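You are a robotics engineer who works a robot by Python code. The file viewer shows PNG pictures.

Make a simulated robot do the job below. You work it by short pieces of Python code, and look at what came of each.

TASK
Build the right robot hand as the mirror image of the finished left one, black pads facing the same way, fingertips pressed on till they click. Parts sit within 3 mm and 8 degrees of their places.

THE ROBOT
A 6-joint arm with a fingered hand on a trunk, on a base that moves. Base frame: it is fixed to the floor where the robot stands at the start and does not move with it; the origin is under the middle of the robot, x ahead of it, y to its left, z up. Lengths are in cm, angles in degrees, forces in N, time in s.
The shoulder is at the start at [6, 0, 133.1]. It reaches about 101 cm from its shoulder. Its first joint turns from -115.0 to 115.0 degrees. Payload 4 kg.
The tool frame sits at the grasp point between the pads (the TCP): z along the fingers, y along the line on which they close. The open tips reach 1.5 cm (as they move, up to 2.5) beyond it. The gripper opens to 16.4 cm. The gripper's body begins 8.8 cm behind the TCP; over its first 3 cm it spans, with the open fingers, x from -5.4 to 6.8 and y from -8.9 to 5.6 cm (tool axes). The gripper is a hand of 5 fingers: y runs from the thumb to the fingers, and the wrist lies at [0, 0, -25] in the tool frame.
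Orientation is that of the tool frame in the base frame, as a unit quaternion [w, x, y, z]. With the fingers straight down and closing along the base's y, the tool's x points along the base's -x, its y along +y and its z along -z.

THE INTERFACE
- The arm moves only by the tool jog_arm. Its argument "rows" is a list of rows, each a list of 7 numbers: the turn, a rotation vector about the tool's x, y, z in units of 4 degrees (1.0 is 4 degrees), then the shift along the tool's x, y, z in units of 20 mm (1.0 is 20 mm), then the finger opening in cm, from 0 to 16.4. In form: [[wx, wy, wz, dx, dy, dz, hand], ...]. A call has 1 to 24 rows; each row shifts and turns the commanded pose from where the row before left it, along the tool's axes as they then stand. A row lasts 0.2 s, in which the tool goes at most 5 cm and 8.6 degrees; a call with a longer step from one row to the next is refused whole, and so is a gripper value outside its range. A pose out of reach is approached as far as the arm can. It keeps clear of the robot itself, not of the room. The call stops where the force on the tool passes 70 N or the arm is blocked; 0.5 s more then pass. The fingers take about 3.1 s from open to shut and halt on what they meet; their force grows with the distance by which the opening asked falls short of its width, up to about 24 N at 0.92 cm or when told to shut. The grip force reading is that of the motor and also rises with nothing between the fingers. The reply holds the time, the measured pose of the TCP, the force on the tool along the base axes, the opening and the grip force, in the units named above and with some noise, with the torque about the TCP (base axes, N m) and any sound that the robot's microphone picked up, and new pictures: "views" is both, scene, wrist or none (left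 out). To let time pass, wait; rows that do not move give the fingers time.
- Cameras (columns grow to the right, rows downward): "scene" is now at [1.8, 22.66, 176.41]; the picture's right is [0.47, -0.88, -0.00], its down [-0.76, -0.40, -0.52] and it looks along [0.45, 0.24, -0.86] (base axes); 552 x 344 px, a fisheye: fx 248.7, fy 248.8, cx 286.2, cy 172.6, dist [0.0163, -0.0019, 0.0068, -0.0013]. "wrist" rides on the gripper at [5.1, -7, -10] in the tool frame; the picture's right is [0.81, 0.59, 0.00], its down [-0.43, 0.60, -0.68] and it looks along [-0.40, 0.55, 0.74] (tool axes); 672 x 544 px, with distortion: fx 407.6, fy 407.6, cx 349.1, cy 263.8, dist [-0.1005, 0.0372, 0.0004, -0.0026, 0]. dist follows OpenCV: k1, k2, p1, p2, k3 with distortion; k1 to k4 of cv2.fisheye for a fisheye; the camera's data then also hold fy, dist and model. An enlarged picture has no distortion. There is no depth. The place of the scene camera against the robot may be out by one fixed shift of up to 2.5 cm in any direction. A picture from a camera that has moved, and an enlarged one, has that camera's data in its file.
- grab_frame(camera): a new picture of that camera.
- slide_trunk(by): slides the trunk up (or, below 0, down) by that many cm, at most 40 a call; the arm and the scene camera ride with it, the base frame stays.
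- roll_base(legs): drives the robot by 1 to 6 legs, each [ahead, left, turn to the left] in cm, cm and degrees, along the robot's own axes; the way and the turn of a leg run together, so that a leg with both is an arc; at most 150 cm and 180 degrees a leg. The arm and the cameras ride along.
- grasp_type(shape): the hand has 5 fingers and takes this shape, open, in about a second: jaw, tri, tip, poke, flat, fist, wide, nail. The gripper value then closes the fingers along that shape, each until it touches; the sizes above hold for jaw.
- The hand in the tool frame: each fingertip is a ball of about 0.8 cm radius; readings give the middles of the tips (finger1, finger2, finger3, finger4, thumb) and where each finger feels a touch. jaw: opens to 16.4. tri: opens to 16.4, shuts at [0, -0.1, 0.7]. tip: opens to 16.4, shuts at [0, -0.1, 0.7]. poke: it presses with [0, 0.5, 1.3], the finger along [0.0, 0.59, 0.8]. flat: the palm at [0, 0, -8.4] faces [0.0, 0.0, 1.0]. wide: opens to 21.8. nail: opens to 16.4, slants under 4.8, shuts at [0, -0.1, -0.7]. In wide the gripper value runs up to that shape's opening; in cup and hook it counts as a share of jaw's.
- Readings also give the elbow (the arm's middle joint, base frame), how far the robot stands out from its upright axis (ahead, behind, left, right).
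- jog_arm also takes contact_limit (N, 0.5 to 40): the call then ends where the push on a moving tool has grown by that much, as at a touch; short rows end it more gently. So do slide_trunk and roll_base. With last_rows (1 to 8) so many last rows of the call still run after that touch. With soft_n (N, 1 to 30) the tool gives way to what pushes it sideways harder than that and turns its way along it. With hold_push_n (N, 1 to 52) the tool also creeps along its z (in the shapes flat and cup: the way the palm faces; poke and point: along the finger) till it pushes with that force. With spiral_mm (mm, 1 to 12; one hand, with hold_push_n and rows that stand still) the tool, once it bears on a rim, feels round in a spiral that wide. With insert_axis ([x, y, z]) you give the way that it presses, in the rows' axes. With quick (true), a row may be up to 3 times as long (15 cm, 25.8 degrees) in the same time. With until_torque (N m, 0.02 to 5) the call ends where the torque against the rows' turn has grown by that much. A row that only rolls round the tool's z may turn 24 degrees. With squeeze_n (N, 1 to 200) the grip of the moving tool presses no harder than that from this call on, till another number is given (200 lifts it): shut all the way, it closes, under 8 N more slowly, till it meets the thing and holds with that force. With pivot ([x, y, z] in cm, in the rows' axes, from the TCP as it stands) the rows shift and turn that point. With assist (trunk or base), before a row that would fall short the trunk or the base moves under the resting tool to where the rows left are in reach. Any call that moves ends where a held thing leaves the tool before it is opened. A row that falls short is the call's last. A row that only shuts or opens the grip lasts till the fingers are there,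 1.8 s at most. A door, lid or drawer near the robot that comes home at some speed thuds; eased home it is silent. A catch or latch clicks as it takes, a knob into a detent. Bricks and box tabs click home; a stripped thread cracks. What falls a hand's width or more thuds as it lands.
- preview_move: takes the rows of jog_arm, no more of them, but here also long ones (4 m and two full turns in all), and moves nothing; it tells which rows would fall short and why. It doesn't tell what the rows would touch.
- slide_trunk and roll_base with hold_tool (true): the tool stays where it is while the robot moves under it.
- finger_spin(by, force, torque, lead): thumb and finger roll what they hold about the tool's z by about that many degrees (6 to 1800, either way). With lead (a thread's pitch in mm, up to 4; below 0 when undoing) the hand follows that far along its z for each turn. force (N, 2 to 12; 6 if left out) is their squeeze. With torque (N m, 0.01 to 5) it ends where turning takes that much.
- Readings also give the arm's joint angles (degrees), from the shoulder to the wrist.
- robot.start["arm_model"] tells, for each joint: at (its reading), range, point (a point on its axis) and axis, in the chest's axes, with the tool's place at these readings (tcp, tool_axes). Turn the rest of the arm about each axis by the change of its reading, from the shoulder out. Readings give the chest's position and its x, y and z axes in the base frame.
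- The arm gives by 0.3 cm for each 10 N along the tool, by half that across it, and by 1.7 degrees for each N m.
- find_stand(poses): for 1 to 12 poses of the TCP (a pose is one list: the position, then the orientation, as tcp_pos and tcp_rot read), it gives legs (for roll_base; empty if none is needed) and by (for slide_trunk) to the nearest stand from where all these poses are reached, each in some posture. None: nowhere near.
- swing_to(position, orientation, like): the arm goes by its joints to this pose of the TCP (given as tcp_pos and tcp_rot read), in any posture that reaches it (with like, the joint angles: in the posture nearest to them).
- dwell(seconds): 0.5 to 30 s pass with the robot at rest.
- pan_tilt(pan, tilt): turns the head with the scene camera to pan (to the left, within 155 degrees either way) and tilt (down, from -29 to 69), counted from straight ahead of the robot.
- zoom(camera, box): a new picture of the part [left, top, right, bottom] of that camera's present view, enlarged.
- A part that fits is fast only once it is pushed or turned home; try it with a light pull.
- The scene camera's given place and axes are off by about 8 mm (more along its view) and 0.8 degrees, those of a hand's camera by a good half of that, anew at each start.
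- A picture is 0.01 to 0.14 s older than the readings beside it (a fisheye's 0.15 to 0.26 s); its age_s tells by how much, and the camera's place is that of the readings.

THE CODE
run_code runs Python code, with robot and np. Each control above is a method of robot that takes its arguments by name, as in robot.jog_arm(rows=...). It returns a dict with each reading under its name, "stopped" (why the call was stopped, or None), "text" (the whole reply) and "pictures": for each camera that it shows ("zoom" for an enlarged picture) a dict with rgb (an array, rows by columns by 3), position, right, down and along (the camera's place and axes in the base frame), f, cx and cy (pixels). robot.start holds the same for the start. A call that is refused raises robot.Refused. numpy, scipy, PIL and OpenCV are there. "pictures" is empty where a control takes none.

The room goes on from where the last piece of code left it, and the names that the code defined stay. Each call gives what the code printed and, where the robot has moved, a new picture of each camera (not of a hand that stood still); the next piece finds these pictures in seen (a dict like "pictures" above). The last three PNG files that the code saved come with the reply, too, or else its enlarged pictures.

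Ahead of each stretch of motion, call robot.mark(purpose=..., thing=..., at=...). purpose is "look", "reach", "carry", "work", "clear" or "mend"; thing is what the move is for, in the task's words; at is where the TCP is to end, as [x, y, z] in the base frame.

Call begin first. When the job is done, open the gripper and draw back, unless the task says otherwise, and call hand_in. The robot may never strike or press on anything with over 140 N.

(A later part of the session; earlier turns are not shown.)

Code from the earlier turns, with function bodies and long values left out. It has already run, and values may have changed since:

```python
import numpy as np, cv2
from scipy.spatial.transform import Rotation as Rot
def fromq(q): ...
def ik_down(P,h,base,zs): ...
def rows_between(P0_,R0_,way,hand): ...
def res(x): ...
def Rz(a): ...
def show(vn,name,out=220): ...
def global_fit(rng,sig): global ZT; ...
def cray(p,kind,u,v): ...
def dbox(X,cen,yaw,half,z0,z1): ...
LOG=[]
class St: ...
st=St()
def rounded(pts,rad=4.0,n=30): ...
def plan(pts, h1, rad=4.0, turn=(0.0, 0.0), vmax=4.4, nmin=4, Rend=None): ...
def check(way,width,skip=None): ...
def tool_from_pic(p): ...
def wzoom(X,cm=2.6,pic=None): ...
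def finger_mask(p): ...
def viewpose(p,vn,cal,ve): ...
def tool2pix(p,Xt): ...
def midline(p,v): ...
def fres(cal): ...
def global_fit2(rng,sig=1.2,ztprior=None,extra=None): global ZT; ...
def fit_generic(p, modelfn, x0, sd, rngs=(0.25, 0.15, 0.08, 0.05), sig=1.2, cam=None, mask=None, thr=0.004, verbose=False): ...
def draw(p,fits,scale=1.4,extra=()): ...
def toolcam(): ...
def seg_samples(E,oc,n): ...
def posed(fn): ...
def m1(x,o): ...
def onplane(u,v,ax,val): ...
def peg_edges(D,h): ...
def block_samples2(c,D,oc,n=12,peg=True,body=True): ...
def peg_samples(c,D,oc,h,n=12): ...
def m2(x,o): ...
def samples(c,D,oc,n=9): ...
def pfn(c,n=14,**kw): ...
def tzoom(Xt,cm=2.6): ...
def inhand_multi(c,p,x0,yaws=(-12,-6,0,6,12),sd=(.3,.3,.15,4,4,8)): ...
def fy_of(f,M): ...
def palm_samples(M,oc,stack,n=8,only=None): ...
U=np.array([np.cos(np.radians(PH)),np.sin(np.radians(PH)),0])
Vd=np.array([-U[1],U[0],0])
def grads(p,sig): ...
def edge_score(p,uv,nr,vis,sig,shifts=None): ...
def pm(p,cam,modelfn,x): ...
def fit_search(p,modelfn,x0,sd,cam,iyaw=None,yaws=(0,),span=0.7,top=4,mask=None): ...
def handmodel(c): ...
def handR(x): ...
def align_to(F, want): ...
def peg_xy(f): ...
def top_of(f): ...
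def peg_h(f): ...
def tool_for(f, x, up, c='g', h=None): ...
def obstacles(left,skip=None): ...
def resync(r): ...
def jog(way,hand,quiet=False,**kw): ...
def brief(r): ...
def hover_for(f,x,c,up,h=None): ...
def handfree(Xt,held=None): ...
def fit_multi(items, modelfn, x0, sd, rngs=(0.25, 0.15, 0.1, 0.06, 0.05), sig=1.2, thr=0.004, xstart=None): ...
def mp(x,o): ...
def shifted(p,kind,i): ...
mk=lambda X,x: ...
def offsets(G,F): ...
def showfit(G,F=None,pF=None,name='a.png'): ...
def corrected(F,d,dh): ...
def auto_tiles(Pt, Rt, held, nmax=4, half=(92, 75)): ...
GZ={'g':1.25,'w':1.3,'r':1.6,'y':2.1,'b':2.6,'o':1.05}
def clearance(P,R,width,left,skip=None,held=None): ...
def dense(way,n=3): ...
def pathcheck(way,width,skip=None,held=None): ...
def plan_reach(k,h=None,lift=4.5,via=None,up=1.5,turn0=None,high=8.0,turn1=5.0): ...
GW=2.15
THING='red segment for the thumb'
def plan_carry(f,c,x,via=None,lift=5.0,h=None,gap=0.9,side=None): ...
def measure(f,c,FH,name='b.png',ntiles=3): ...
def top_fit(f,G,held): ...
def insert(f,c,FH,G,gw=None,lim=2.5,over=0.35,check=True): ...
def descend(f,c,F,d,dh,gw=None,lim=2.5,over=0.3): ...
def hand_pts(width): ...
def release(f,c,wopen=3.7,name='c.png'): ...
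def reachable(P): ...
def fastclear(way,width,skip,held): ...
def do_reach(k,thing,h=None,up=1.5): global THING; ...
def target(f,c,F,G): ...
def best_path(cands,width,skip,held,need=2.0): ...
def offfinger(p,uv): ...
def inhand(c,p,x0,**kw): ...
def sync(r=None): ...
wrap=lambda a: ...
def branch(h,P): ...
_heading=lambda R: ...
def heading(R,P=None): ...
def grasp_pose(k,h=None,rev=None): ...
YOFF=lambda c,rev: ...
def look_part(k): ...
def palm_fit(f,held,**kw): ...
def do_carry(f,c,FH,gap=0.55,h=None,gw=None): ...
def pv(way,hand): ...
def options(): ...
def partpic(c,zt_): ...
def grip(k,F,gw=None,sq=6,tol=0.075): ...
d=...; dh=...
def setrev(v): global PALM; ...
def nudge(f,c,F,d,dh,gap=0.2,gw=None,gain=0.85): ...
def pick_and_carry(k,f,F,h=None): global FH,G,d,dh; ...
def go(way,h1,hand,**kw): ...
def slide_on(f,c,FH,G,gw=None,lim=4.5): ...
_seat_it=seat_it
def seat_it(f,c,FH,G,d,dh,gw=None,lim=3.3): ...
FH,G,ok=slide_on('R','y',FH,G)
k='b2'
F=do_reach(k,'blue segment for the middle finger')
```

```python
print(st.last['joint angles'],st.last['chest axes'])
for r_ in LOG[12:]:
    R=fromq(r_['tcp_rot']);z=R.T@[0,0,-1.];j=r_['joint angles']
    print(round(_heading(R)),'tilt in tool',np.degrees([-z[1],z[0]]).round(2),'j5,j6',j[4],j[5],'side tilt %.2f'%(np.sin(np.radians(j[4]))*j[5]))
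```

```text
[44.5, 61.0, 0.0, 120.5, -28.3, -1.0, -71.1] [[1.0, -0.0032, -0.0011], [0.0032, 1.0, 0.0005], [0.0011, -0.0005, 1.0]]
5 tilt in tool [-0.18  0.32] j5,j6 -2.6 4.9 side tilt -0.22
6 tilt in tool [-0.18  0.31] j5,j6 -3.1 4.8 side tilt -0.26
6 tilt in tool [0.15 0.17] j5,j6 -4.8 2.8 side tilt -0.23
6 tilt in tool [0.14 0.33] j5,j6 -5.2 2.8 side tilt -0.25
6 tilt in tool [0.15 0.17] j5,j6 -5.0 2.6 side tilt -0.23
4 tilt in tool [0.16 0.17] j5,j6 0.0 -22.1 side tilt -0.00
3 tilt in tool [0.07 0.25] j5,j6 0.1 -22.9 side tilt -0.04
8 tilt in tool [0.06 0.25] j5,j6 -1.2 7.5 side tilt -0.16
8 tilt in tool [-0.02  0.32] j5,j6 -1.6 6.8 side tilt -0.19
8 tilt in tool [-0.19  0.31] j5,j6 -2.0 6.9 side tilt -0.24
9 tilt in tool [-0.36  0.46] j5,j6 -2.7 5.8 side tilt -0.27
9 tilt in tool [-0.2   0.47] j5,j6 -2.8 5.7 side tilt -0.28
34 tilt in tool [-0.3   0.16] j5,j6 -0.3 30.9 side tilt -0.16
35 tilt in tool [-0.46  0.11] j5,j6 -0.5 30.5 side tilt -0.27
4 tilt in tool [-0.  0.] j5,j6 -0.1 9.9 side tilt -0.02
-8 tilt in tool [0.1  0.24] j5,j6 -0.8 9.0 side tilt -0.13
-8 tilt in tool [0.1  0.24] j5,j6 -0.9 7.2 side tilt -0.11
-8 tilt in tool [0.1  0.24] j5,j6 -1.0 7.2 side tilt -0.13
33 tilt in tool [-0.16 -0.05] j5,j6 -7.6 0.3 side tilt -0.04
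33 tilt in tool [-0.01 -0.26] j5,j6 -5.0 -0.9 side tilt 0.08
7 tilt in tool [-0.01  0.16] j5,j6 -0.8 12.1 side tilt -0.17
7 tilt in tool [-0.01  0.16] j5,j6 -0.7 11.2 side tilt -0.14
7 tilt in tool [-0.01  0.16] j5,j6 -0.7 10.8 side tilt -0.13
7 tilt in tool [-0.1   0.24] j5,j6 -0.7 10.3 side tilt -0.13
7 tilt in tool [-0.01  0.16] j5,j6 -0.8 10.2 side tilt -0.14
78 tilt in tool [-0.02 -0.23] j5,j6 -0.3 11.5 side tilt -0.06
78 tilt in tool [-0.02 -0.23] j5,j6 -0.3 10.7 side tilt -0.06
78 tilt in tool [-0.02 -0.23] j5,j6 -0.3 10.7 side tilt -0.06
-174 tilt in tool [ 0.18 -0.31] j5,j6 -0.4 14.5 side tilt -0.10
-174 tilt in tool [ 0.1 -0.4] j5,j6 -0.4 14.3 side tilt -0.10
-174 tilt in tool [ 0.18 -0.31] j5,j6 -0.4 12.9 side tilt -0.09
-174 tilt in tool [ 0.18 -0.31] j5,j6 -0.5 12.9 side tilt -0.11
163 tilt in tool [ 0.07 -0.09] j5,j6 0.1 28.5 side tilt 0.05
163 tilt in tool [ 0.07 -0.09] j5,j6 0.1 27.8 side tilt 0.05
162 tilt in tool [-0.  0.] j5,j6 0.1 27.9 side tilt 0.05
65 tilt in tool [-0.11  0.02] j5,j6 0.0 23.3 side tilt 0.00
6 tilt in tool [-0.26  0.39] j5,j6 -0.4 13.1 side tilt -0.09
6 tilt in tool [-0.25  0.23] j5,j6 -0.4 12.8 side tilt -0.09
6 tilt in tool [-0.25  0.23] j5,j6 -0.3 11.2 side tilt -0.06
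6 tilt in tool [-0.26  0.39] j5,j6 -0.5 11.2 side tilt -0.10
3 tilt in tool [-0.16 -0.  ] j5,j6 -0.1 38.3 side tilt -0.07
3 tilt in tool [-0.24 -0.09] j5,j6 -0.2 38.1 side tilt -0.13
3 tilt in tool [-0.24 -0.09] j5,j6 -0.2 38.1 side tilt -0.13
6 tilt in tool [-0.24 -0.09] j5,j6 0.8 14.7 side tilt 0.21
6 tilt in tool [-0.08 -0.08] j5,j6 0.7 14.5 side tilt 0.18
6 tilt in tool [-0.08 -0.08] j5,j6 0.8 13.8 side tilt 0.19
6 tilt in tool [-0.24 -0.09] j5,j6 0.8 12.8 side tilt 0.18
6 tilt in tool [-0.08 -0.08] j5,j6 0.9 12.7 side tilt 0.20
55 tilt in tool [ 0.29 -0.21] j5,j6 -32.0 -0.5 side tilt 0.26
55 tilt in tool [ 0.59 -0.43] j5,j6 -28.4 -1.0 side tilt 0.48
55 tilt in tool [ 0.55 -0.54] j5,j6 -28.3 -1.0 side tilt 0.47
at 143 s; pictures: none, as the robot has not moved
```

```python
def arm_axis(P): 
    a=np.r_[P[:2]-np.array([36.5,35.05]),0];return a/np.linalg.norm(a)
def carry_way(f,c,FH,gap=0.55,h=None,vias=None):
    x=FH['x'];Ph,Rh=hover_for(f,x,c,peg_h(f)+gap,h);hh=heading(Rh,Ph)
    cands=[];dirn=(st.P-Ph)*[1,1,0];dirn/=np.linalg.norm(dirn)
    for lift in (4.5,7,10):
        for via in (vias or (None,-6*Vd,-6*Vd-3*U,-11*Vd-1*U,-14*Vd+3*U,7*dirn,13*dirn,19*dirn)):
            for high in (2.5,4.5,7):
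                B=Ph+[0,0,high];pts=[st.P+[0,0,lift]]+([] if via is None else [B+via])+[B,Ph]
                way=plan(pts,hh,rad=[3.5]+([] if via is None else [6])+[2.5],turn=(lift*0.7,high+1),vmax=4.2);way+=[way[-1]]*2;cands.append(way)
    return best_path(cands,2.3,[],(c,x)),hh
(cost,bad,L,way,c_),hh=carry_way('M','b',FH,vias=(-6*Vd,-11*Vd+1*U,-14*Vd+3*U,-20*Vd+2*U))
print(len(way),bad,[int(round(ik_down(P,0,(30.65,35.05,0),133.05)[0][3]-5.6)) for P,R in way])
ax=arm_axis(st.P)
for t in np.arange(-0.8,0.81,0.1):
    E=Rot.from_rotvec(ax*np.radians(t)).as_matrix()
    print(round(t,1),robot.preview_move(rows=rows_between(st.P,st.R,[(P,E@R) for P,R in way[:24]],GW))['text'][:110].replace('\n',' '))
```

```text
23 0.042551985543584275 [-1, 0, 0, 0, 0, 0, 1, 1, 3, 5, 7, 9, 12, 14, 17, 20, 22, 23, 19, 16, 14, 14, 14]
-0.8 every row is in reach fingertips at the last pose, as now bent (base frame): [[73.1, 44.6, 96.4], [67.6, 52.3,
-0.7 every row is in reach fingertips at the last pose, as now bent (base frame): [[73.1, 44.6, 96.5], [67.6, 52.3,
-0.6 every row is in reach fingertips at the last pose, as now bent (base frame): [[73.2, 44.6, 96.4], [67.6, 52.3,
-0.5 every row is in reach fingertips at the last pose, as now bent (base frame): [[73.1, 44.6, 96.4], [67.6, 52.3,
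-0.4 every row is in reach fingertips at the last pose, as now bent (base frame): [[73.1, 44.6, 96.5], [67.6, 52.3,
-0.3 every row is in reach fingertips at the last pose, as now bent (base frame): [[73.2, 44.6, 96.4], [67.6, 52.3,
-0.2 would fall short: row 2, 8, 13, 16 (row 2: the arm can't take that pose from this posture; short by 1.8 cm and
-0.1 would fall short: row 2, 8, 13, 16 (row 2: the arm can't take that pose from this posture; short by 2.1 cm and
-0.0 would fall short: row 2, 9, 14, 18 (row 2: the arm can't take that pose from this posture; short by 2.2 cm and
0.1 would fall short: row 2, 13, 16 (row 2: the arm can't take that pose from this posture; short by 1.4 cm and 1.
0.2 would fall short: row 13, 16 (row 13: joint 4 at its end (1 is at the shoulder); short by 2.0 cm and 6.0 degre
0.3 would fall short: row 13, 16 (row 13: joint 4 at its end (1 is at the shoulder); short by 2.0 cm and 6.0 degre
0.4 would fall short: row 13, 16 (row 13: joint 4 at its end (1 is at the shoulder); short by 1.1 cm and 3.0 degre
0.5 would fall short: row 13, 16 (row 13: joint 4 at its end (1 is at the shoulder); short by 1.1 cm and 3.0 degre
0.6 would fall short: row 13, 16 (row 13: joint 4 at its end (1 is at the shoulder); short by 1.1 cm and 3.0 degre
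0.7 would fall short: row 14, 17 (row 14: joint 4 at its end (1 is at the shoulder); short by 3.0 cm and 8.0 degre
0.8 would fall short: row 14, 17 (row 14: joint 4 at its end (1 is at the shoulder); short by 3.0 cm and 8.0 degre
at 143 s; pictures: scene, wrist
```

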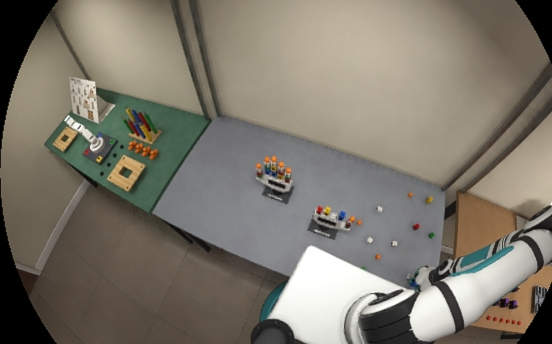

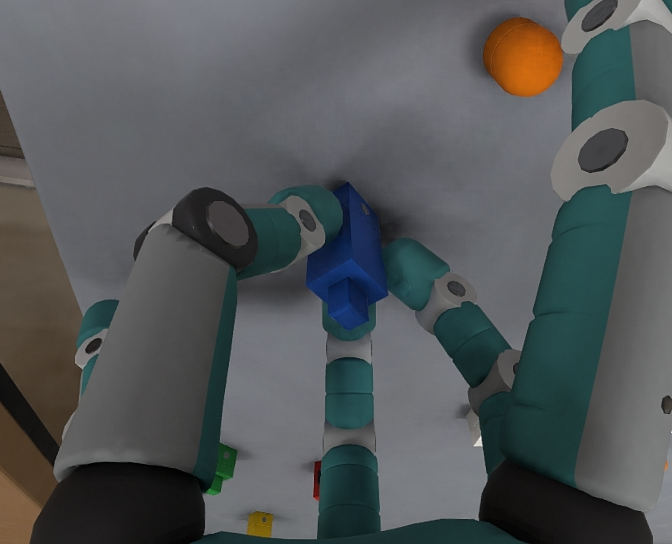

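```python
def j6_of(P): return ik_down(P,0,(30.65,35.05,0),133.05)[0][3]-5.6
def sing_cost(way): return sum(abs(j6_of(P))<3 for P,R in way)
def best_path(cands,width,skip,held,need=2.0):
    res=[]
    for way in cands:
        if not all(reachable(P) for P,R in dense(way)): continue
        c,Pd=fastclear(way,width,skip,held)
        hs=np.linalg.norm((Pd-st.P)[:,:2],axis=1);he=np.linalg.norm((Pd-way[-1][0])[:,:2],axis=1)
        c=np.where((hs<0.03)&(np.arange(len(c))<6),np.maximum(c,0.2),c)
        req=np.minimum(need,0.1+1.0*np.minimum(hs,he))
        bad=np.maximum(0,req-c).max();L=np.linalg.norm(np.diff(np.vstack([st.P,Pd]),axis=0),axis=1).sum()
        res.append((L+len(way)*1.0+60*bad+1.5*sing_cost(way)+(6 if len(way)>26 else 0),bad,L,way,c))
    res.sort(key=lambda a:a[0]);return res[0]
(cost,bad,L,way,c_),hh=carry_way('M','b',FH,vias=(-11*Vd+3*U,-14*Vd+4*U,-20*Vd+3*U,-30*Vd+1*U,-34*Vd-1*U))
print(len(way),bad,L,c_[2::3].round(1),[int(round(j6_of(P))) for P,R in way])
E=Rot.from_rotvec(ax*np.radians(-0.47)).as_matrix();Rold=st.R;st.R=E.T@st.R
if pv(way,GW) and bad<0.3:
    robot.mark(purpose='carry',thing=THING,at=(way[-1][0]-[0,0,1.75]).tolist())
    r=go(way,hh,GW);print(r['joint angles'])
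    if 'out of reach' not in r['text']:
        FH,G=measure('M','b',FH);d,dh=target('M','b',FH,G)
else: st.R=Rold
```

```text
24 0.0 62.32725476098379 [1.7 3.8 9.  9.  9.  9.  9.  9.  9.  9.  9.  9.  9.  7.8 6.2 5.3 4.9 3.7 3.6 1.5 0.8 0.1 0.1 0.1] [-1, 1, 4, 6, 6, 6, 7, 8, 9, 10, 12, 14, 16, 19, 21, 22, 23, 23, 23, 19, 15, 14, 14, 14]
t 148.7 pos [68.95 53.81 96.47] err [0.01 0.11 0.22] rot [ 0.48  0.19 -0.15] F [0.1, 0.3, 0.3] w 2.23 gf 5.9 ['mean force: [0.17, -0.05, -0.23]', 'touch: [-, [0.84, 0.92, 0.5], [-0.79, 0.92, 0.45], -, [-0.02, -1.23, 0.55]]']
[-29.6, 34.9, 0.0, 130.6, 2.3, 14.4, -159.7]
in hand [-0.13 -0.12  3.19 -0.2  -3.21 -0.64] sd [0.02 0.02 0.03 0.25 0.18 0.32] n 151 124 med 0.44 score 0.82
palm [ 68.83  55.11   0.09 187.28] n 879 556 med 1.06 seat in tool [ 0.06 -0.27  5.18] yaw -0.59
offset [ 0.17 -0.15 -1.98] turn -0.05
=> offset [ 0.17 -0.15 -1.98] turn -0.05
at 149 s; pictures: scene, wrist, b.png
```

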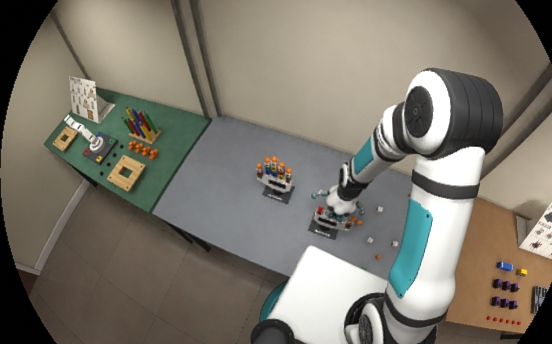

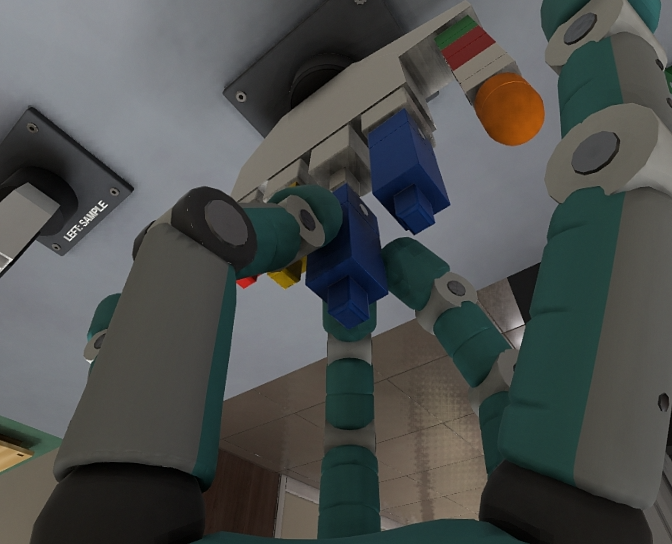

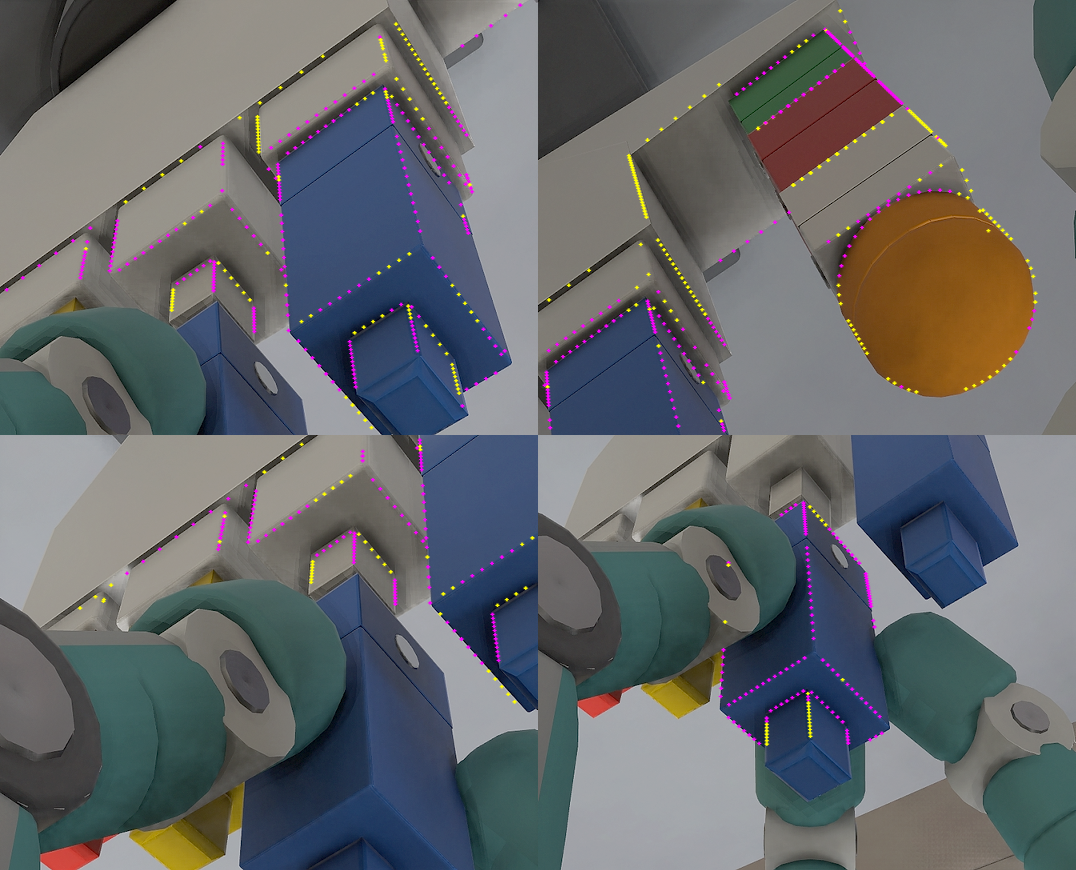

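```python
def nudge(f,c,F,d,dh,gap=0.2,gw=None,gain=0.85):
    assert np.linalg.norm(d[:2])<0.8 and abs(dh)<22
    if abs(dh)<0.7: dh=0
    d=d*[gain,gain,1]
    up=fromq(st.last['tcp_rot'])@handR(F['x'])@[0,0,1.];tv=np.cross(up,[0,0,1.])
    tv=tv*0.85 if np.degrees(np.linalg.norm(tv))>(1.9 if c!='o' else 3.5) else tv*0
    if tv.any(): print('tilt by',np.degrees(tv))
    n=max(1,int(np.ceil(abs(dh)/4)),2*int(tv.any()));way=[];mouth=st.P+st.R@F['x'][:3];goal=mouth+d+[0,0,peg_h(f)+gap+0.08*tv.any()]
    if goal[2]>mouth[2]+0.12:
        mouth[2]=goal[2]+0.1;way.append((mouth-st.R@F['x'][:3],st.R))
    else: goal[2]=min(goal[2],mouth[2])
    for t in np.arange(1,n+1)/n:
        Rn=Rot.from_rotvec(tv*t).as_matrix()@Rz(dh*t)@st.R;way.append((mouth+(goal-mouth)*t-Rn@F['x'][:3],Rn))
    way+=[way[-1]]*2
    if tv.any(): assert pv(way,gw or GW)
    r=jog(way,gw or GW);st.h=heading(st.R);return measure(f,c,F)
_release=release
def release(f,c,wopen=3.6,name='c.png'):
    _release(f,c,wopen,name)
    Rp=tool_from_pic(tzoom([0,0,0],3))[1];st.R=Rot.from_matrix(np.array([Rp,fromq(st.last['tcp_rot'])])).mean().as_matrix();st.h=heading(st.R)
FH,G,ok=seat_it('M','b',FH,G,d,dh);print(ok)
```

```text
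tilt by [-3.1  -0.65  0.  ]
t 149.6 pos [69.16 53.73 96.05] err [ 0.11 -0.01  0.31] rot [ 0.26  0.55 -0.24] F [-0.5, 0.0, -0.2] w 2.23 gf 5.8 ['mean force: [0.47, -0.02, -0.11]', 'touch: [-, [0.8, 0.88, 0.63], [-0.82, 0.86, 0.65], -, [-0.03, -1.18, 0.59]]']
in hand [-0.14 -0.09  3.19 -0.6  -3.42 -0.92] sd [0.01 0.02 0.03 0.23 0.16 0.31] n 159 134 med 0.28 score 0.78
palm [ 68.96  55.07   0.07 186.88] n 774 383 med 1.51 seat in tool [-0.31 -0.17  4.73] yaw -0.18
offset [ 0.06  0.1  -1.55] turn -0.74
=> offset [ 0.06  0.1  -1.55] turn -0.74
t 152.5 pos [69.22 53.91 94.39] err [0.14 0.08 0.35] rot [ 0.26  0.55 -0.24] F [-1.3, -0.4, 0.6] w 2.26 gf 5.6 ['touch: [-, [0.81, 0.89, 0.64], [-0.85, 0.95, 0.43], -, [-0.03, -1.27, 0.67]]', "stopped in row 11: the force on the tool changed by as much as was asked; the commanded pose now lies on the row's line, as far along as the tool got"]
over seat (commanded) -0.16
in hand [-0.11 -0.08  3.16 -0.27 -2.67  0.09] sd [0.02 0.03 0.04 0.26 0.17 0.33] n 148 122 med 0.58 score 0.81
palm [ 68.97  55.04   0.02 186.71] n 471 250 med 1.39 seat in tool [-0.12 -0.08  3.16] yaw -0.06
offset [-0.    0.01 -0.  ] turn 0.14
True
at 152 s; pictures: scene, wrist, b.png, c.png
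```

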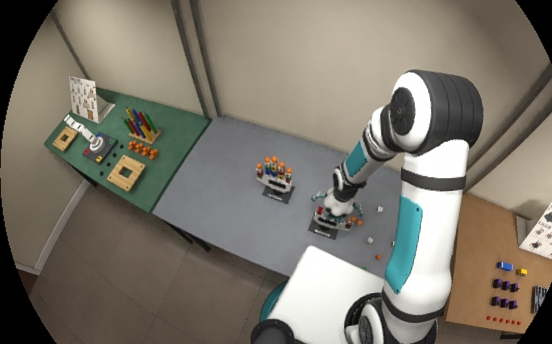

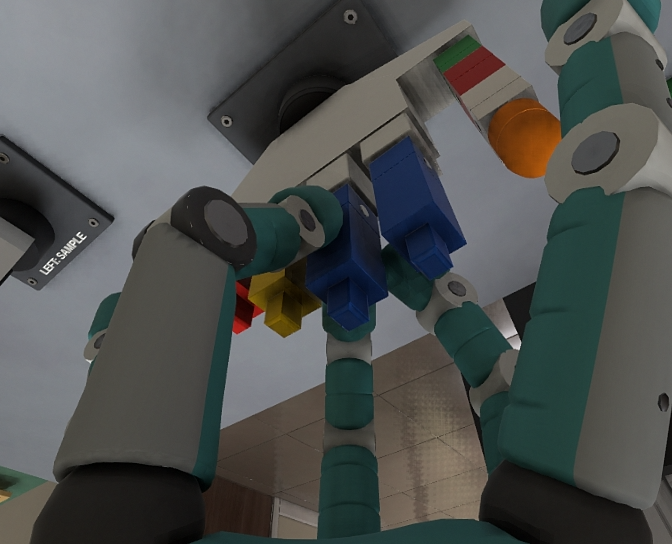

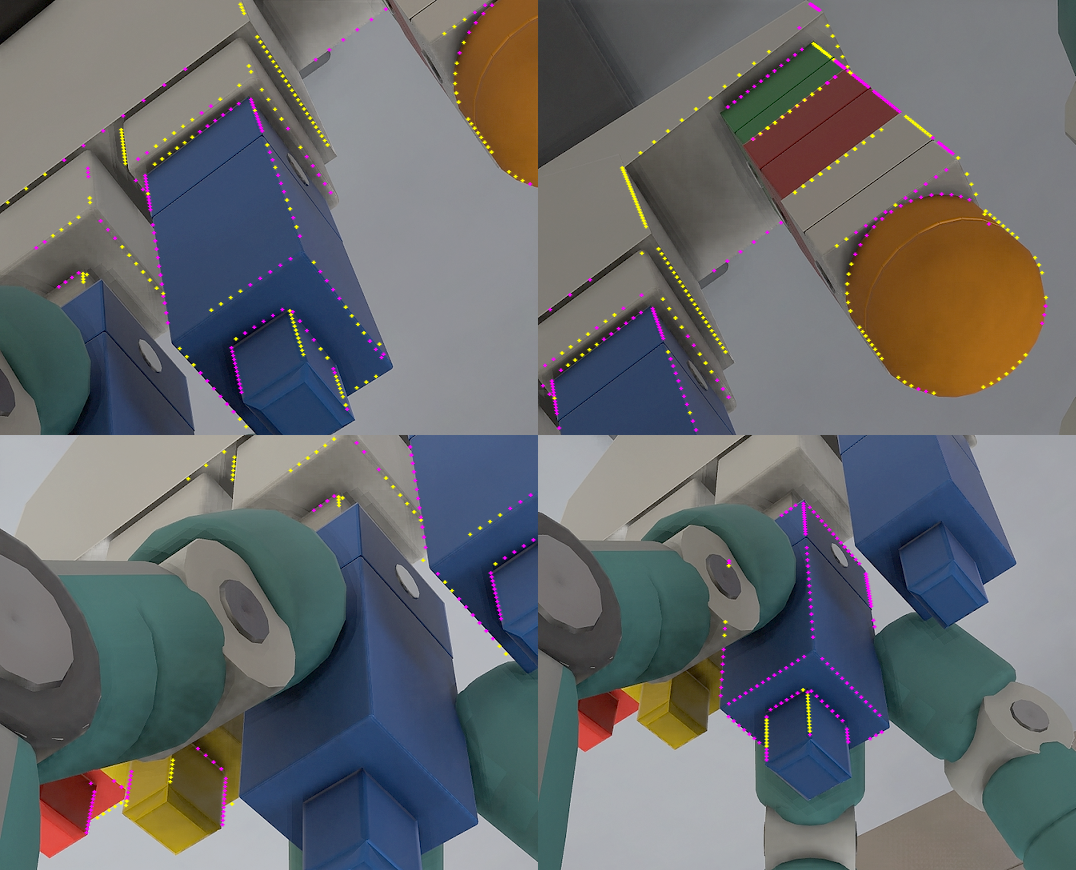

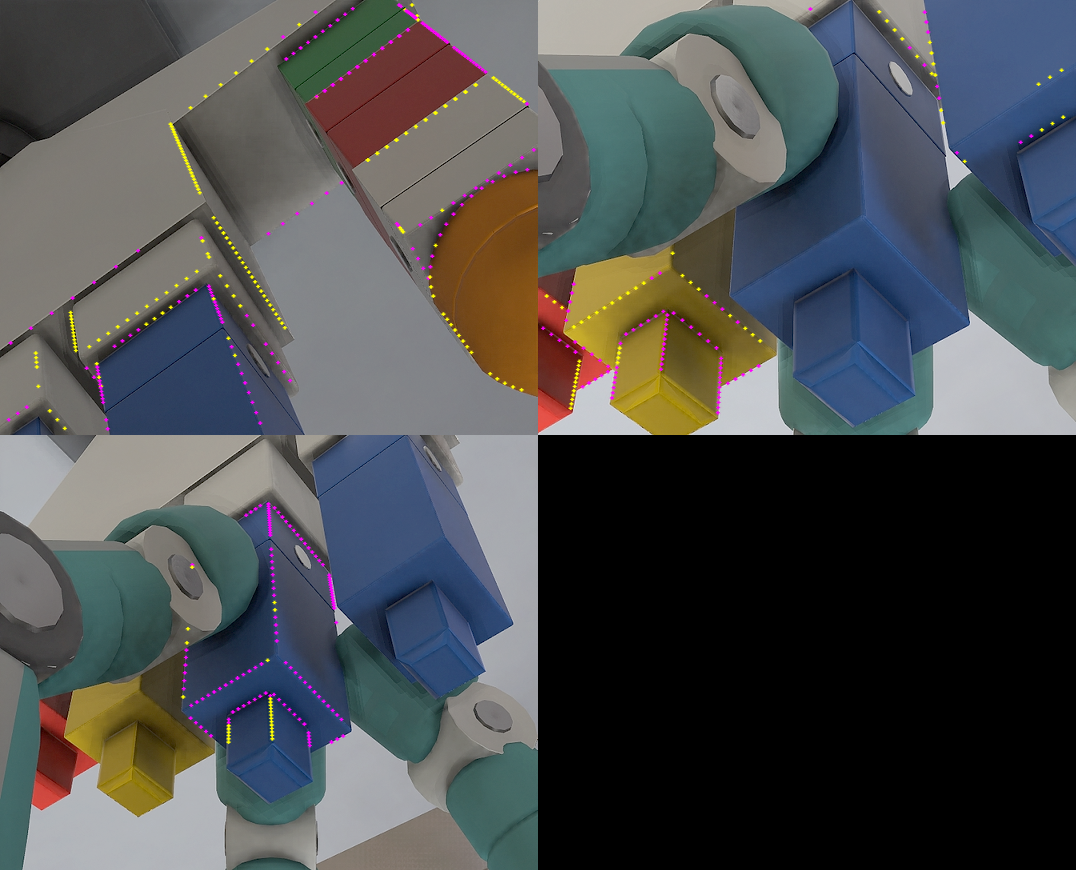

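```python
release('M','b',wopen=3.5)
setrev(1);k='g1';F=do_reach(k,'green segment for the little finger')
if F is not None: print(pick_and_carry(k,'L',F))
```

```text
t 154.0 pos [69.13 53.65 94.39] err [ 0.05 -0.18  0.35] rot [ 0.26  0.55 -0.24] F [-0.3, 0.4, -0.1] w 3.37 gf 0.1 ['mean force: [-0.71, -0.01, 0.26]']
in hand [ 0.01 -0.22  3.11  2.03 -1.41  0.38] sd [0.02 0.02 0.04 0.25 0.2  0.28] n 164 122 med 0.62 score 0.80
released: seat minus mouth [-0.21  0.13 -0.05] 0.3516932201834759
22 rows, heading 54.6 len 60 bad 0.00 [0.2 1.4 2.7 3.  3.9 3.7 4.9 6.2 7.7 9.  9.  9.  9.  9.  9.  9.  4.7 4.6 2.8 1.3 0.6 0.6] at grasp (1.61, 'r1')
t 159.4 pos [86.37  8.07 81.13] err [ 0.16  0.34 -0.13] rot [0.14 0.07 0.51] F [-0.9, 0.0, 0.5] w 4.08 gf 0.1 []
in hand [-0.03 -0.41  3.34 -0.03 -0.23  0.64] sd [0.01 0.02 0.03 0.2  0.17 0.21] n 186 162 med 0.37 score 0.88
in hand [ 0.15 -0.12  1.84 -0.02 -0.28 -0.45] sd [0.01 0.02 0.03 0.21 0.18 0.22] n 188 180 med 0.40 score 0.94
recentre
t 162.3 pos [86.25  7.74 79.62] err [ 0.3   0.22 -0.17] rot [0.29 0.15 0.09] F [-0.1, 0.6, 0.1] w 2.16 gf 5.1 ['mean force: [-0.19, 0.21, 0.04]', 'touch: [-, [0.81, 0.92, 0.63], [-0.83, 0.92, 0.66], -, [-0.03, -1.09, 0.57]]']
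[[10.31, -3.31, -0.25], [0.98, 1.48, 0.52], [-1.1, 1.48, 0.64], [-10.36, -3.3, -0.31], [0.0, -1.82, 0.56]]
in hand [-0.08 -0.09  1.78  0.06 -2.28 -0.02] sd [0.02 0.02 0.04 0.39 0.24 0.26] n 142 134 med 0.24 score 0.80
23 rows, heading 186.8 len 65 bad 0.00 [3.4 4.5 4.  3.7 5.  6.8 9.  9.  9.  9.  9.  6.9 5.1 3.8 3.6 2.8 2.3 2.4 2.8 1.1 0.5 0.5 0.5] seated (0.02, 'fR') (0.34, 'fR')
t 168.1 pos [68.25 59.43 96.42] err [-0.03  0.22  0.02] rot [0.24 0.1  0.39] F [-0.2, -0.5, 0.3] w 2.12 gf 5.8 ['mean force: [0.02, -0.03, 0.09]', 'touch: [-, [0.74, 0.84, 0.59], [-0.84, 0.88, 0.59], -, [-0.06, -1.25, 0.5]]']
in hand [-0.1  -0.12  1.75 -0.67 -1.2   0.11] sd [0.01 0.02 0.03 0.38 0.25 0.26] n 158 126 med 0.41 score 0.79
palm [ 68.97  55.18  -0.02 186.82] n 813 487 med 1.18 seat in tool [ 0.03 -0.22  3.56] yaw 0.17
offset [ 0.11 -0.11 -1.8 ] turn -0.06
top block [ 0.07 -0.23  6.33  0.1   0.09  0.87] n 140 121 med 0.56 seat [ 0.06 -0.22  3.54] vs [ 0.03 -0.22  3.56]
=> offset [ 0.13 -0.15 -1.78] turn -0.31
True
at 168 s; pictures: scene, wrist, c.png, a.png, b.png
```

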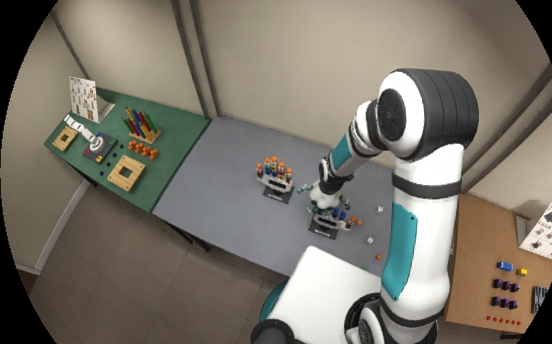

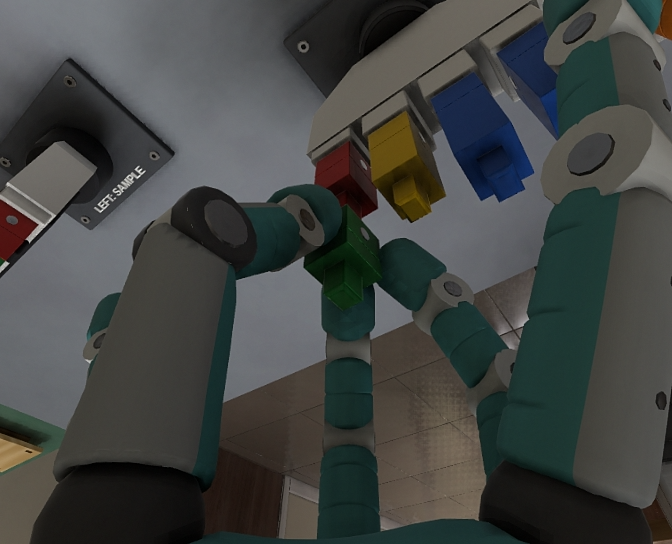

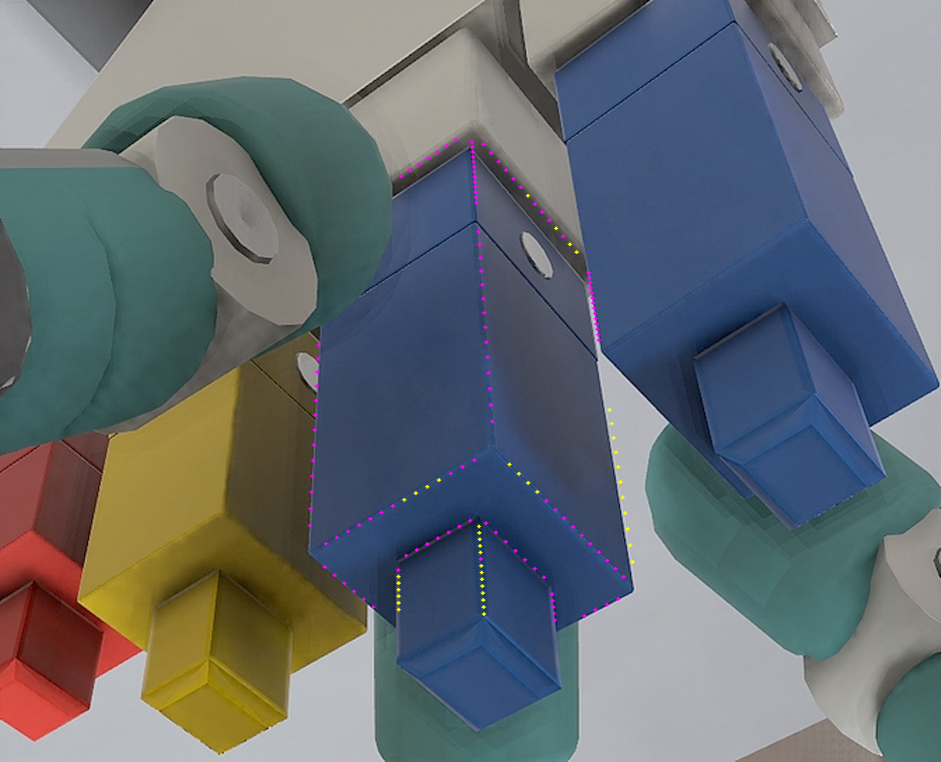

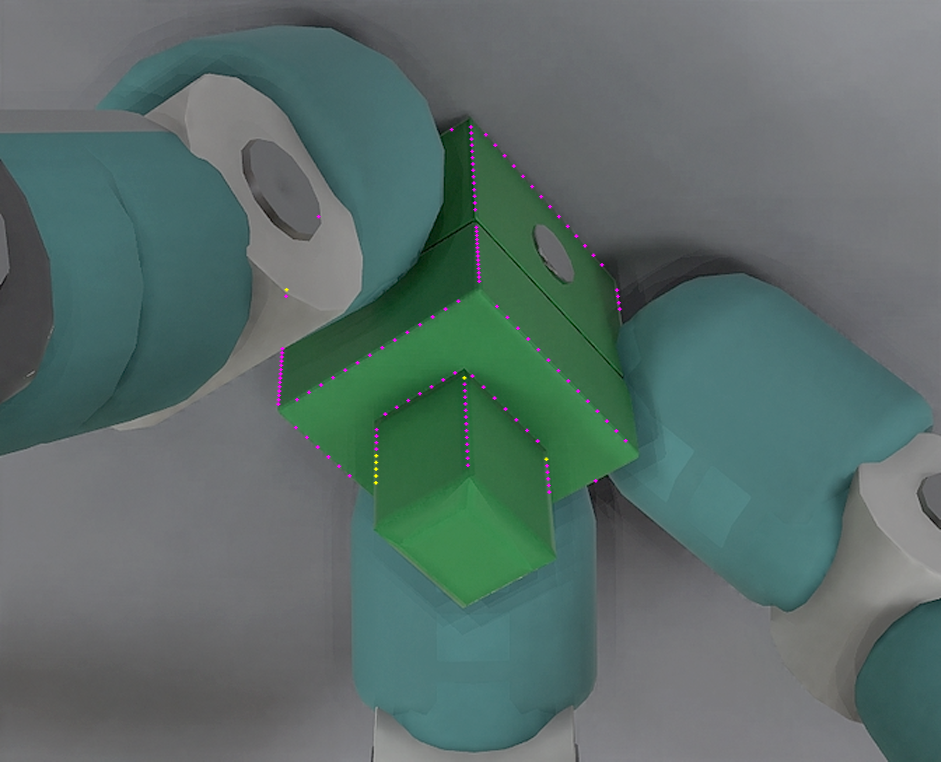

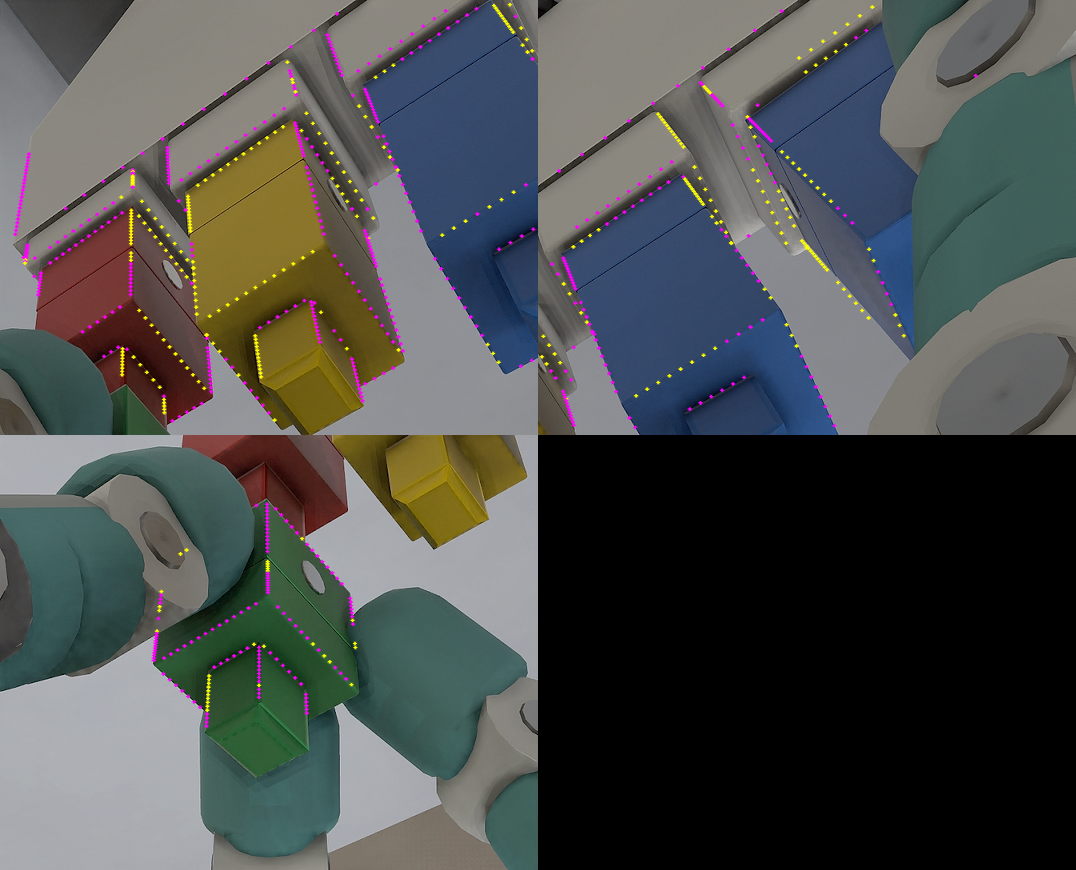

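```python
FH,G,ok=seat_it('L','g',FH,G,d,dh);print(ok)
if ok: release('L','g',wopen=3.5)
options()
```

```text
t 168.8 pos [68.62 59.18 95.98] err [ 0.23  0.1  -0.04] rot [0.24 0.1  0.39] F [0.4, 0.3, -0.1] w 2.12 gf 5.9 ['mean force: [0.24, -0.05, -0.34]', 'touch: [-, [0.85, 0.82, 0.59], [-0.89, 0.93, 0.54], -, [-0.01, -1.19, 0.59]]']
in hand [-0.09 -0.13  1.74 -0.65 -1.16  0.29] sd [0.01 0.02 0.03 0.37 0.25 0.27] n 162 131 med 0.50 score 0.78
palm [ 68.95  55.07   0.01 186.85] n 775 490 med 1.15 seat in tool [-0.07 -0.2   3.11] yaw 0.12
offset [ 0.08 -0.02 -1.37] turn 0.17
top block [-0.03 -0.21  5.89 -0.08 -0.    0.96] n 105 94 med 0.42 seat [-0.03 -0.22  3.1 ] vs [-0.07 -0.2   3.11]
=> offset [ 0.09 -0.06 -1.36] turn -0.13
t 171.7 pos [68.56 59.23 94.64] err [0.11 0.17 0.15] rot [0.24 0.1  0.39] F [-1.2, -0.4, 2.6] w 2.13 gf 5.8 ['touch: [-, [0.79, 0.9, 0.62], [-0.85, 0.92, 0.6], -, [-0.01, -1.16, 0.67]]', "stopped in row 11: the force on the tool changed by as much as was asked; the commanded pose now lies on the row's line, as far along as the tool got"]
over seat (commanded) -0.16
in hand [-0.12 -0.09  1.71 -0.69 -0.95  0.27] sd [0.01 0.02 0.03 0.4  0.25 0.27] n 159 119 med 0.55 score 0.82
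palm [ 68.93  55.1    0.09 186.84] n 637 432 med 1.06 seat in tool [-0.1  -0.11  1.71] yaw 0.19
offset [ 0.03 -0.01  0.01] turn 0.08
True
t 173.4 pos [68.57 59.28 94.61] err [0.12 0.22 0.12] rot [0.24 0.1  0.39] F [-0.1, 0.0, 0.0] w 3.48 gf 0.0 ['mean force: [-0.18, -0.01, 0.94]']
in hand [-0.05 -0.14  1.65 -0.15 -0.1  -0.31] sd [0.01 0.02 0.03 0.36 0.31 0.25] n 191 167 med 0.52 score 0.82
released: seat minus mouth [-0.03  0.01 -0.03] -0.6272662488613441
w2 [(0, -82, (2.48, 'w3')), (1, 98, (4.4, 'w4'))]
w3 [(0, 75, (-0.03, 'g3')), (1, -105, (1.65, 'o4'))]
w4 [(0, -77, (2.32, 'o4')), (1, 103, (3.02, 'o4'))]
w5 [(0, -162, (7.96, 'w4')), (1, 18, (7.4, 'o5'))]
y1 [(0, -108, (4.47, 'o1')), (1, 72, (3.47, 'r1'))]
r1 [(0, 41, (0.52, 'w4')), (1, -139, (4.41, 'y1'))]
g3 [(0, 9, (2.4, 'o4')), (1, -171, (3.76, 'o4'))]
o1 [(-30, 2.88), (-15, 3.96), (0, 2.39), (15, -0.21), (30, -1.27), (45, 0.99), (60, 3.38), (75, 2.84), (90, 2.04), (105, 2.29), (120, 3.21), (135, 3.57), (150, 1.13), (165, -1.45)]
o2 [(-30, -0.2), (-15, -2.07), (0, -2.61), (15, -1.58), (30, -2.22), (45, -1.38), (60, 0.79), (75, -1.22), (90, 0.76), (105, 0.05), (120, -0.98), (135, 0.15), (150, 1.63), (165, 1.11)]
o4 [(-30, 1.91), (-15, 2.2), (0, 1.59), (15, 1.06), (30, 0.57), (45, -0.88), (60, 0.43), (75, -1.1), (90, -0.12), (105, 1.56), (120, 2.05), (135, 2.38), (150, 0.58), (165, 0.29)]
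o5 [(-30, 6.41), (-15, 7.15), (0, 9.39), (15, 11.08), (30, 11.67), (45, 8.67), (60, 6.14), (75, 4.98), (90, 6.0), (105, 8.47), (120, 9.97), (135, 8.85), (150, 6.67), (165, 6.07)]
at 173 s; pictures: scene, wrist, b.png, c.png
```

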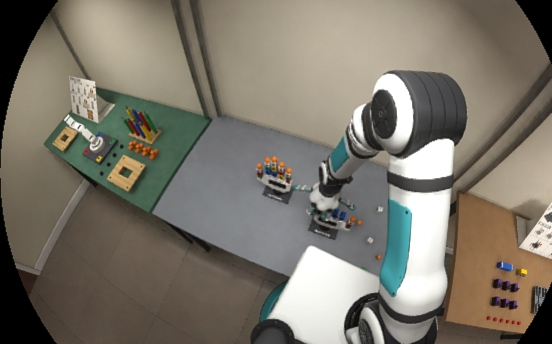

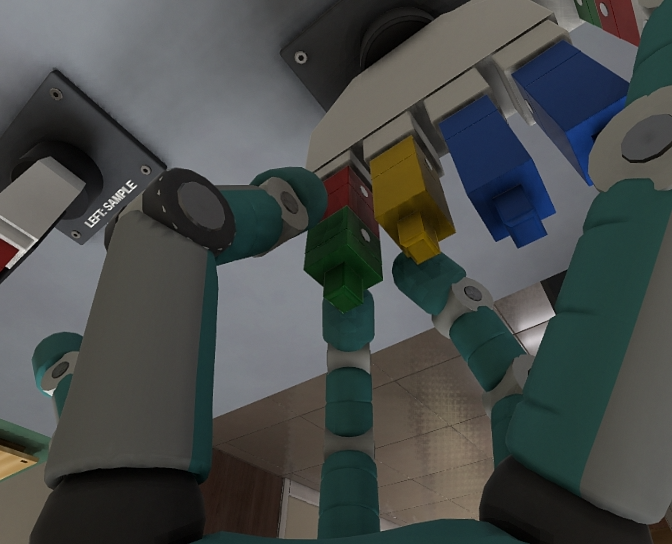

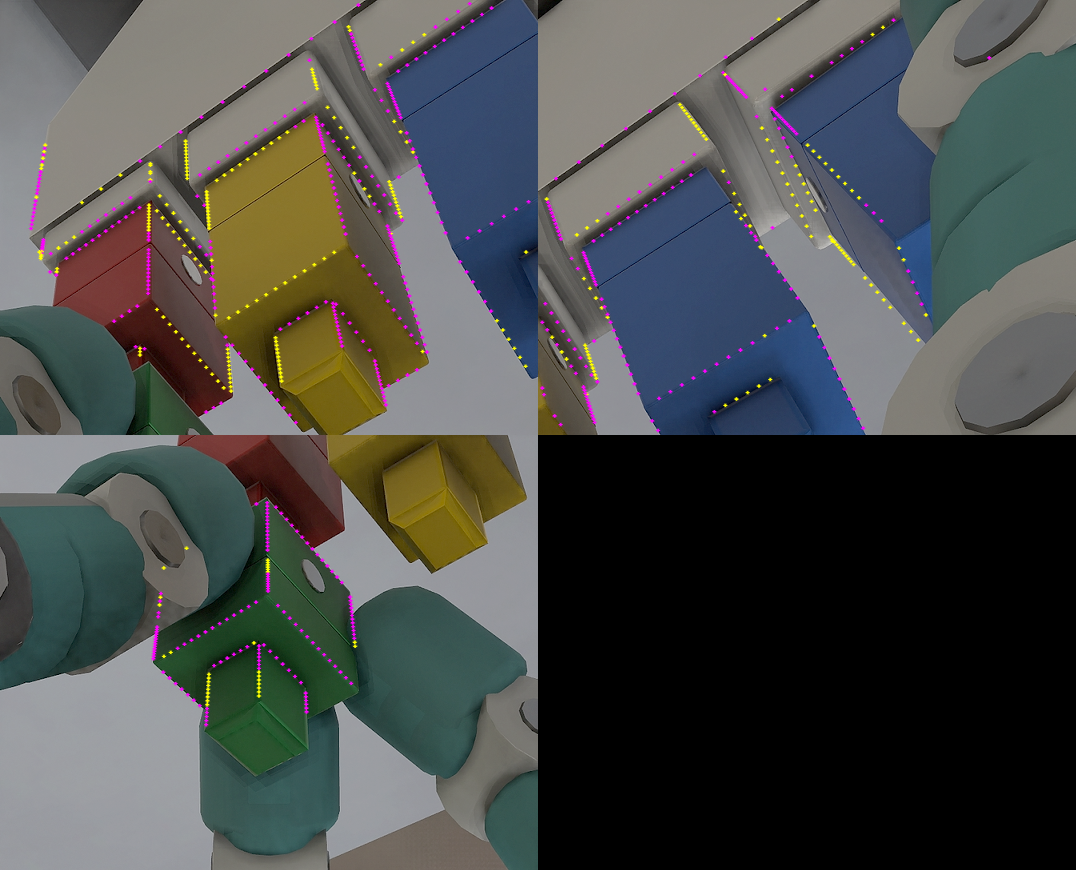

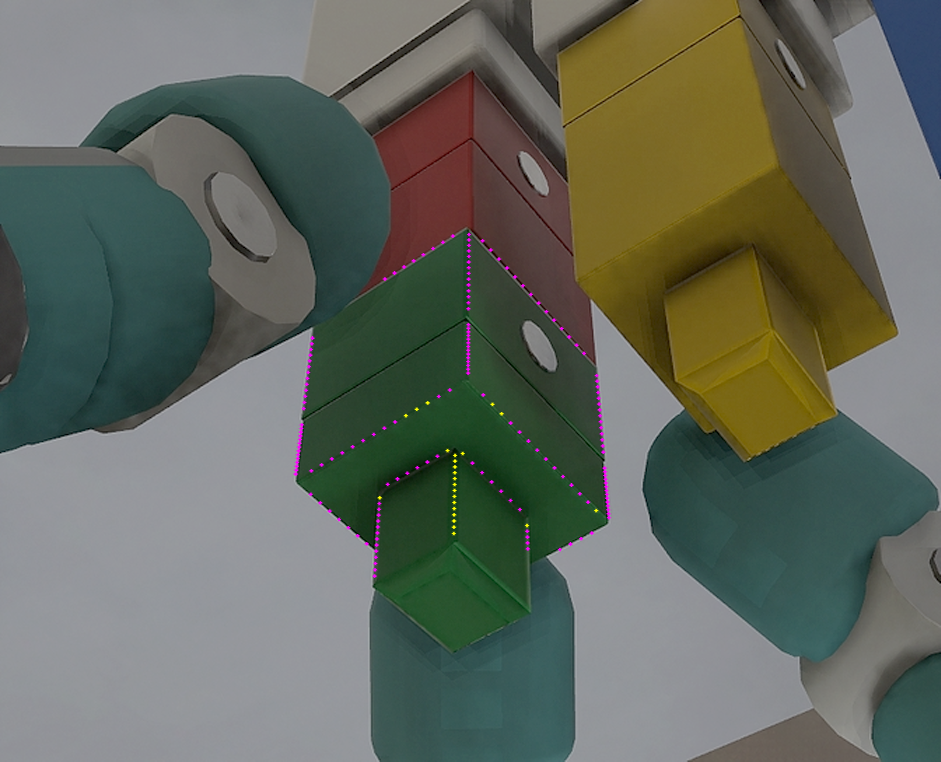

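```python
GZ['r']=1.65
setrev(0);k='r1';F=do_reach(k,'red segment for the ring finger')
if F is not None: print(pick_and_carry(k,'R',F))
```

```text
24 rows, heading 40.7 len 58 bad 0.00 [0.6 2.2 2.5 2.3 2.2 2.7 3.  3.6 4.  5.1 6.4 7.4 9.  9.  9.  9.  9.  9.  6.  4.4 2.6 1.1 0.5 0.5] at grasp (0.6, 'w4')
t 179.2 pos [86.49 16.6  81.75] err [-0.01 -0.04  0.06] rot [ 0.   0.  -0.1] F [-0.5, -0.9, 0.0] w 4.31 gf 0.1 []
in hand [ 0.08  0.03  3.85 -0.17 -0.13  0.52] sd [0.01 0.02 0.03 0.17 0.15 0.2 ] n 198 167 med 0.36 score 0.89
in hand [-0.03 -0.03  2.4  -0.14 -0.17  0.03] sd [0.01 0.02 0.03 0.19 0.16 0.22] n 191 156 med 0.39 score 0.88
t 182.1 pos [86.56 16.62 80.4 ] err [ 0.09 -0.1   0.25] rot [0.   0.   0.01] F [-0.5, -0.3, 0.4] w 2.44 gf 5.4 ['mean force: [0.36, 0.1, 0.1]', 'touch: [-, [0.92, 0.96, 0.64], [-0.91, 0.95, 0.68], -, [0.05, -1.33, 0.53]]']
[[10.12, -3.31, -0.13], [1.1, 1.54, 0.66], [-1.13, 1.49, 0.69], [-10.04, -3.34, -0.14], [0.01, -1.88, 0.59]]
in hand [ 0.03  0.03  2.32 -1.36  1.48 -0.29] sd [0.01 0.02 0.03 0.29 0.21 0.26] n 148 134 med 0.40 score 0.82
18 rows, heading 6.6 len 55 bad 0.00 [1.2 3.  5.  9.  9.  9.  4.4 2.8 3.6 3.7 4.6 4.5 3.9 3.2 1.5 0.6 0.6 0.6] seated (0.08, 'fM') (0.32, 'fM')
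t 186.6 pos [69.02 56.21 98.58] err [-0.01 -0.12  0.05] rot [-0.24 -0.09  0.09] F [0.0, 0.3, 0.1] w 2.44 gf 5.7 ['mean force: [-0.05, 0.12, -0.33]', 'touch: [-, [1.07, 0.8, 0.66], [-0.94, 1.04, 0.59], -, [-0.08, -1.27, 0.65]]']
in hand [ 0.09  0.01  2.29 -1.47  1.77 -1.64] sd [0.01 0.02 0.03 0.27 0.21 0.25] n 147 144 med 0.35 score 0.81
palm [ 69.24  55.01   0.07 186.55] n 1117 869 med 0.82 seat in tool [ 0.33 -0.03  4.08] yaw -0.04
offset [-0.07  0.23 -1.79] turn -1.60
top block [ 0.33 -0.03  7.67  0.4   0.02  0.06] n 177 156 med 0.40 seat [ 0.33 -0.01  4.09] vs [ 0.33 -0.03  4.08]
=> offset [-0.04  0.24 -1.8 ] turn -1.63
True
at 187 s; pictures: scene, wrist, a.png, b.png
```

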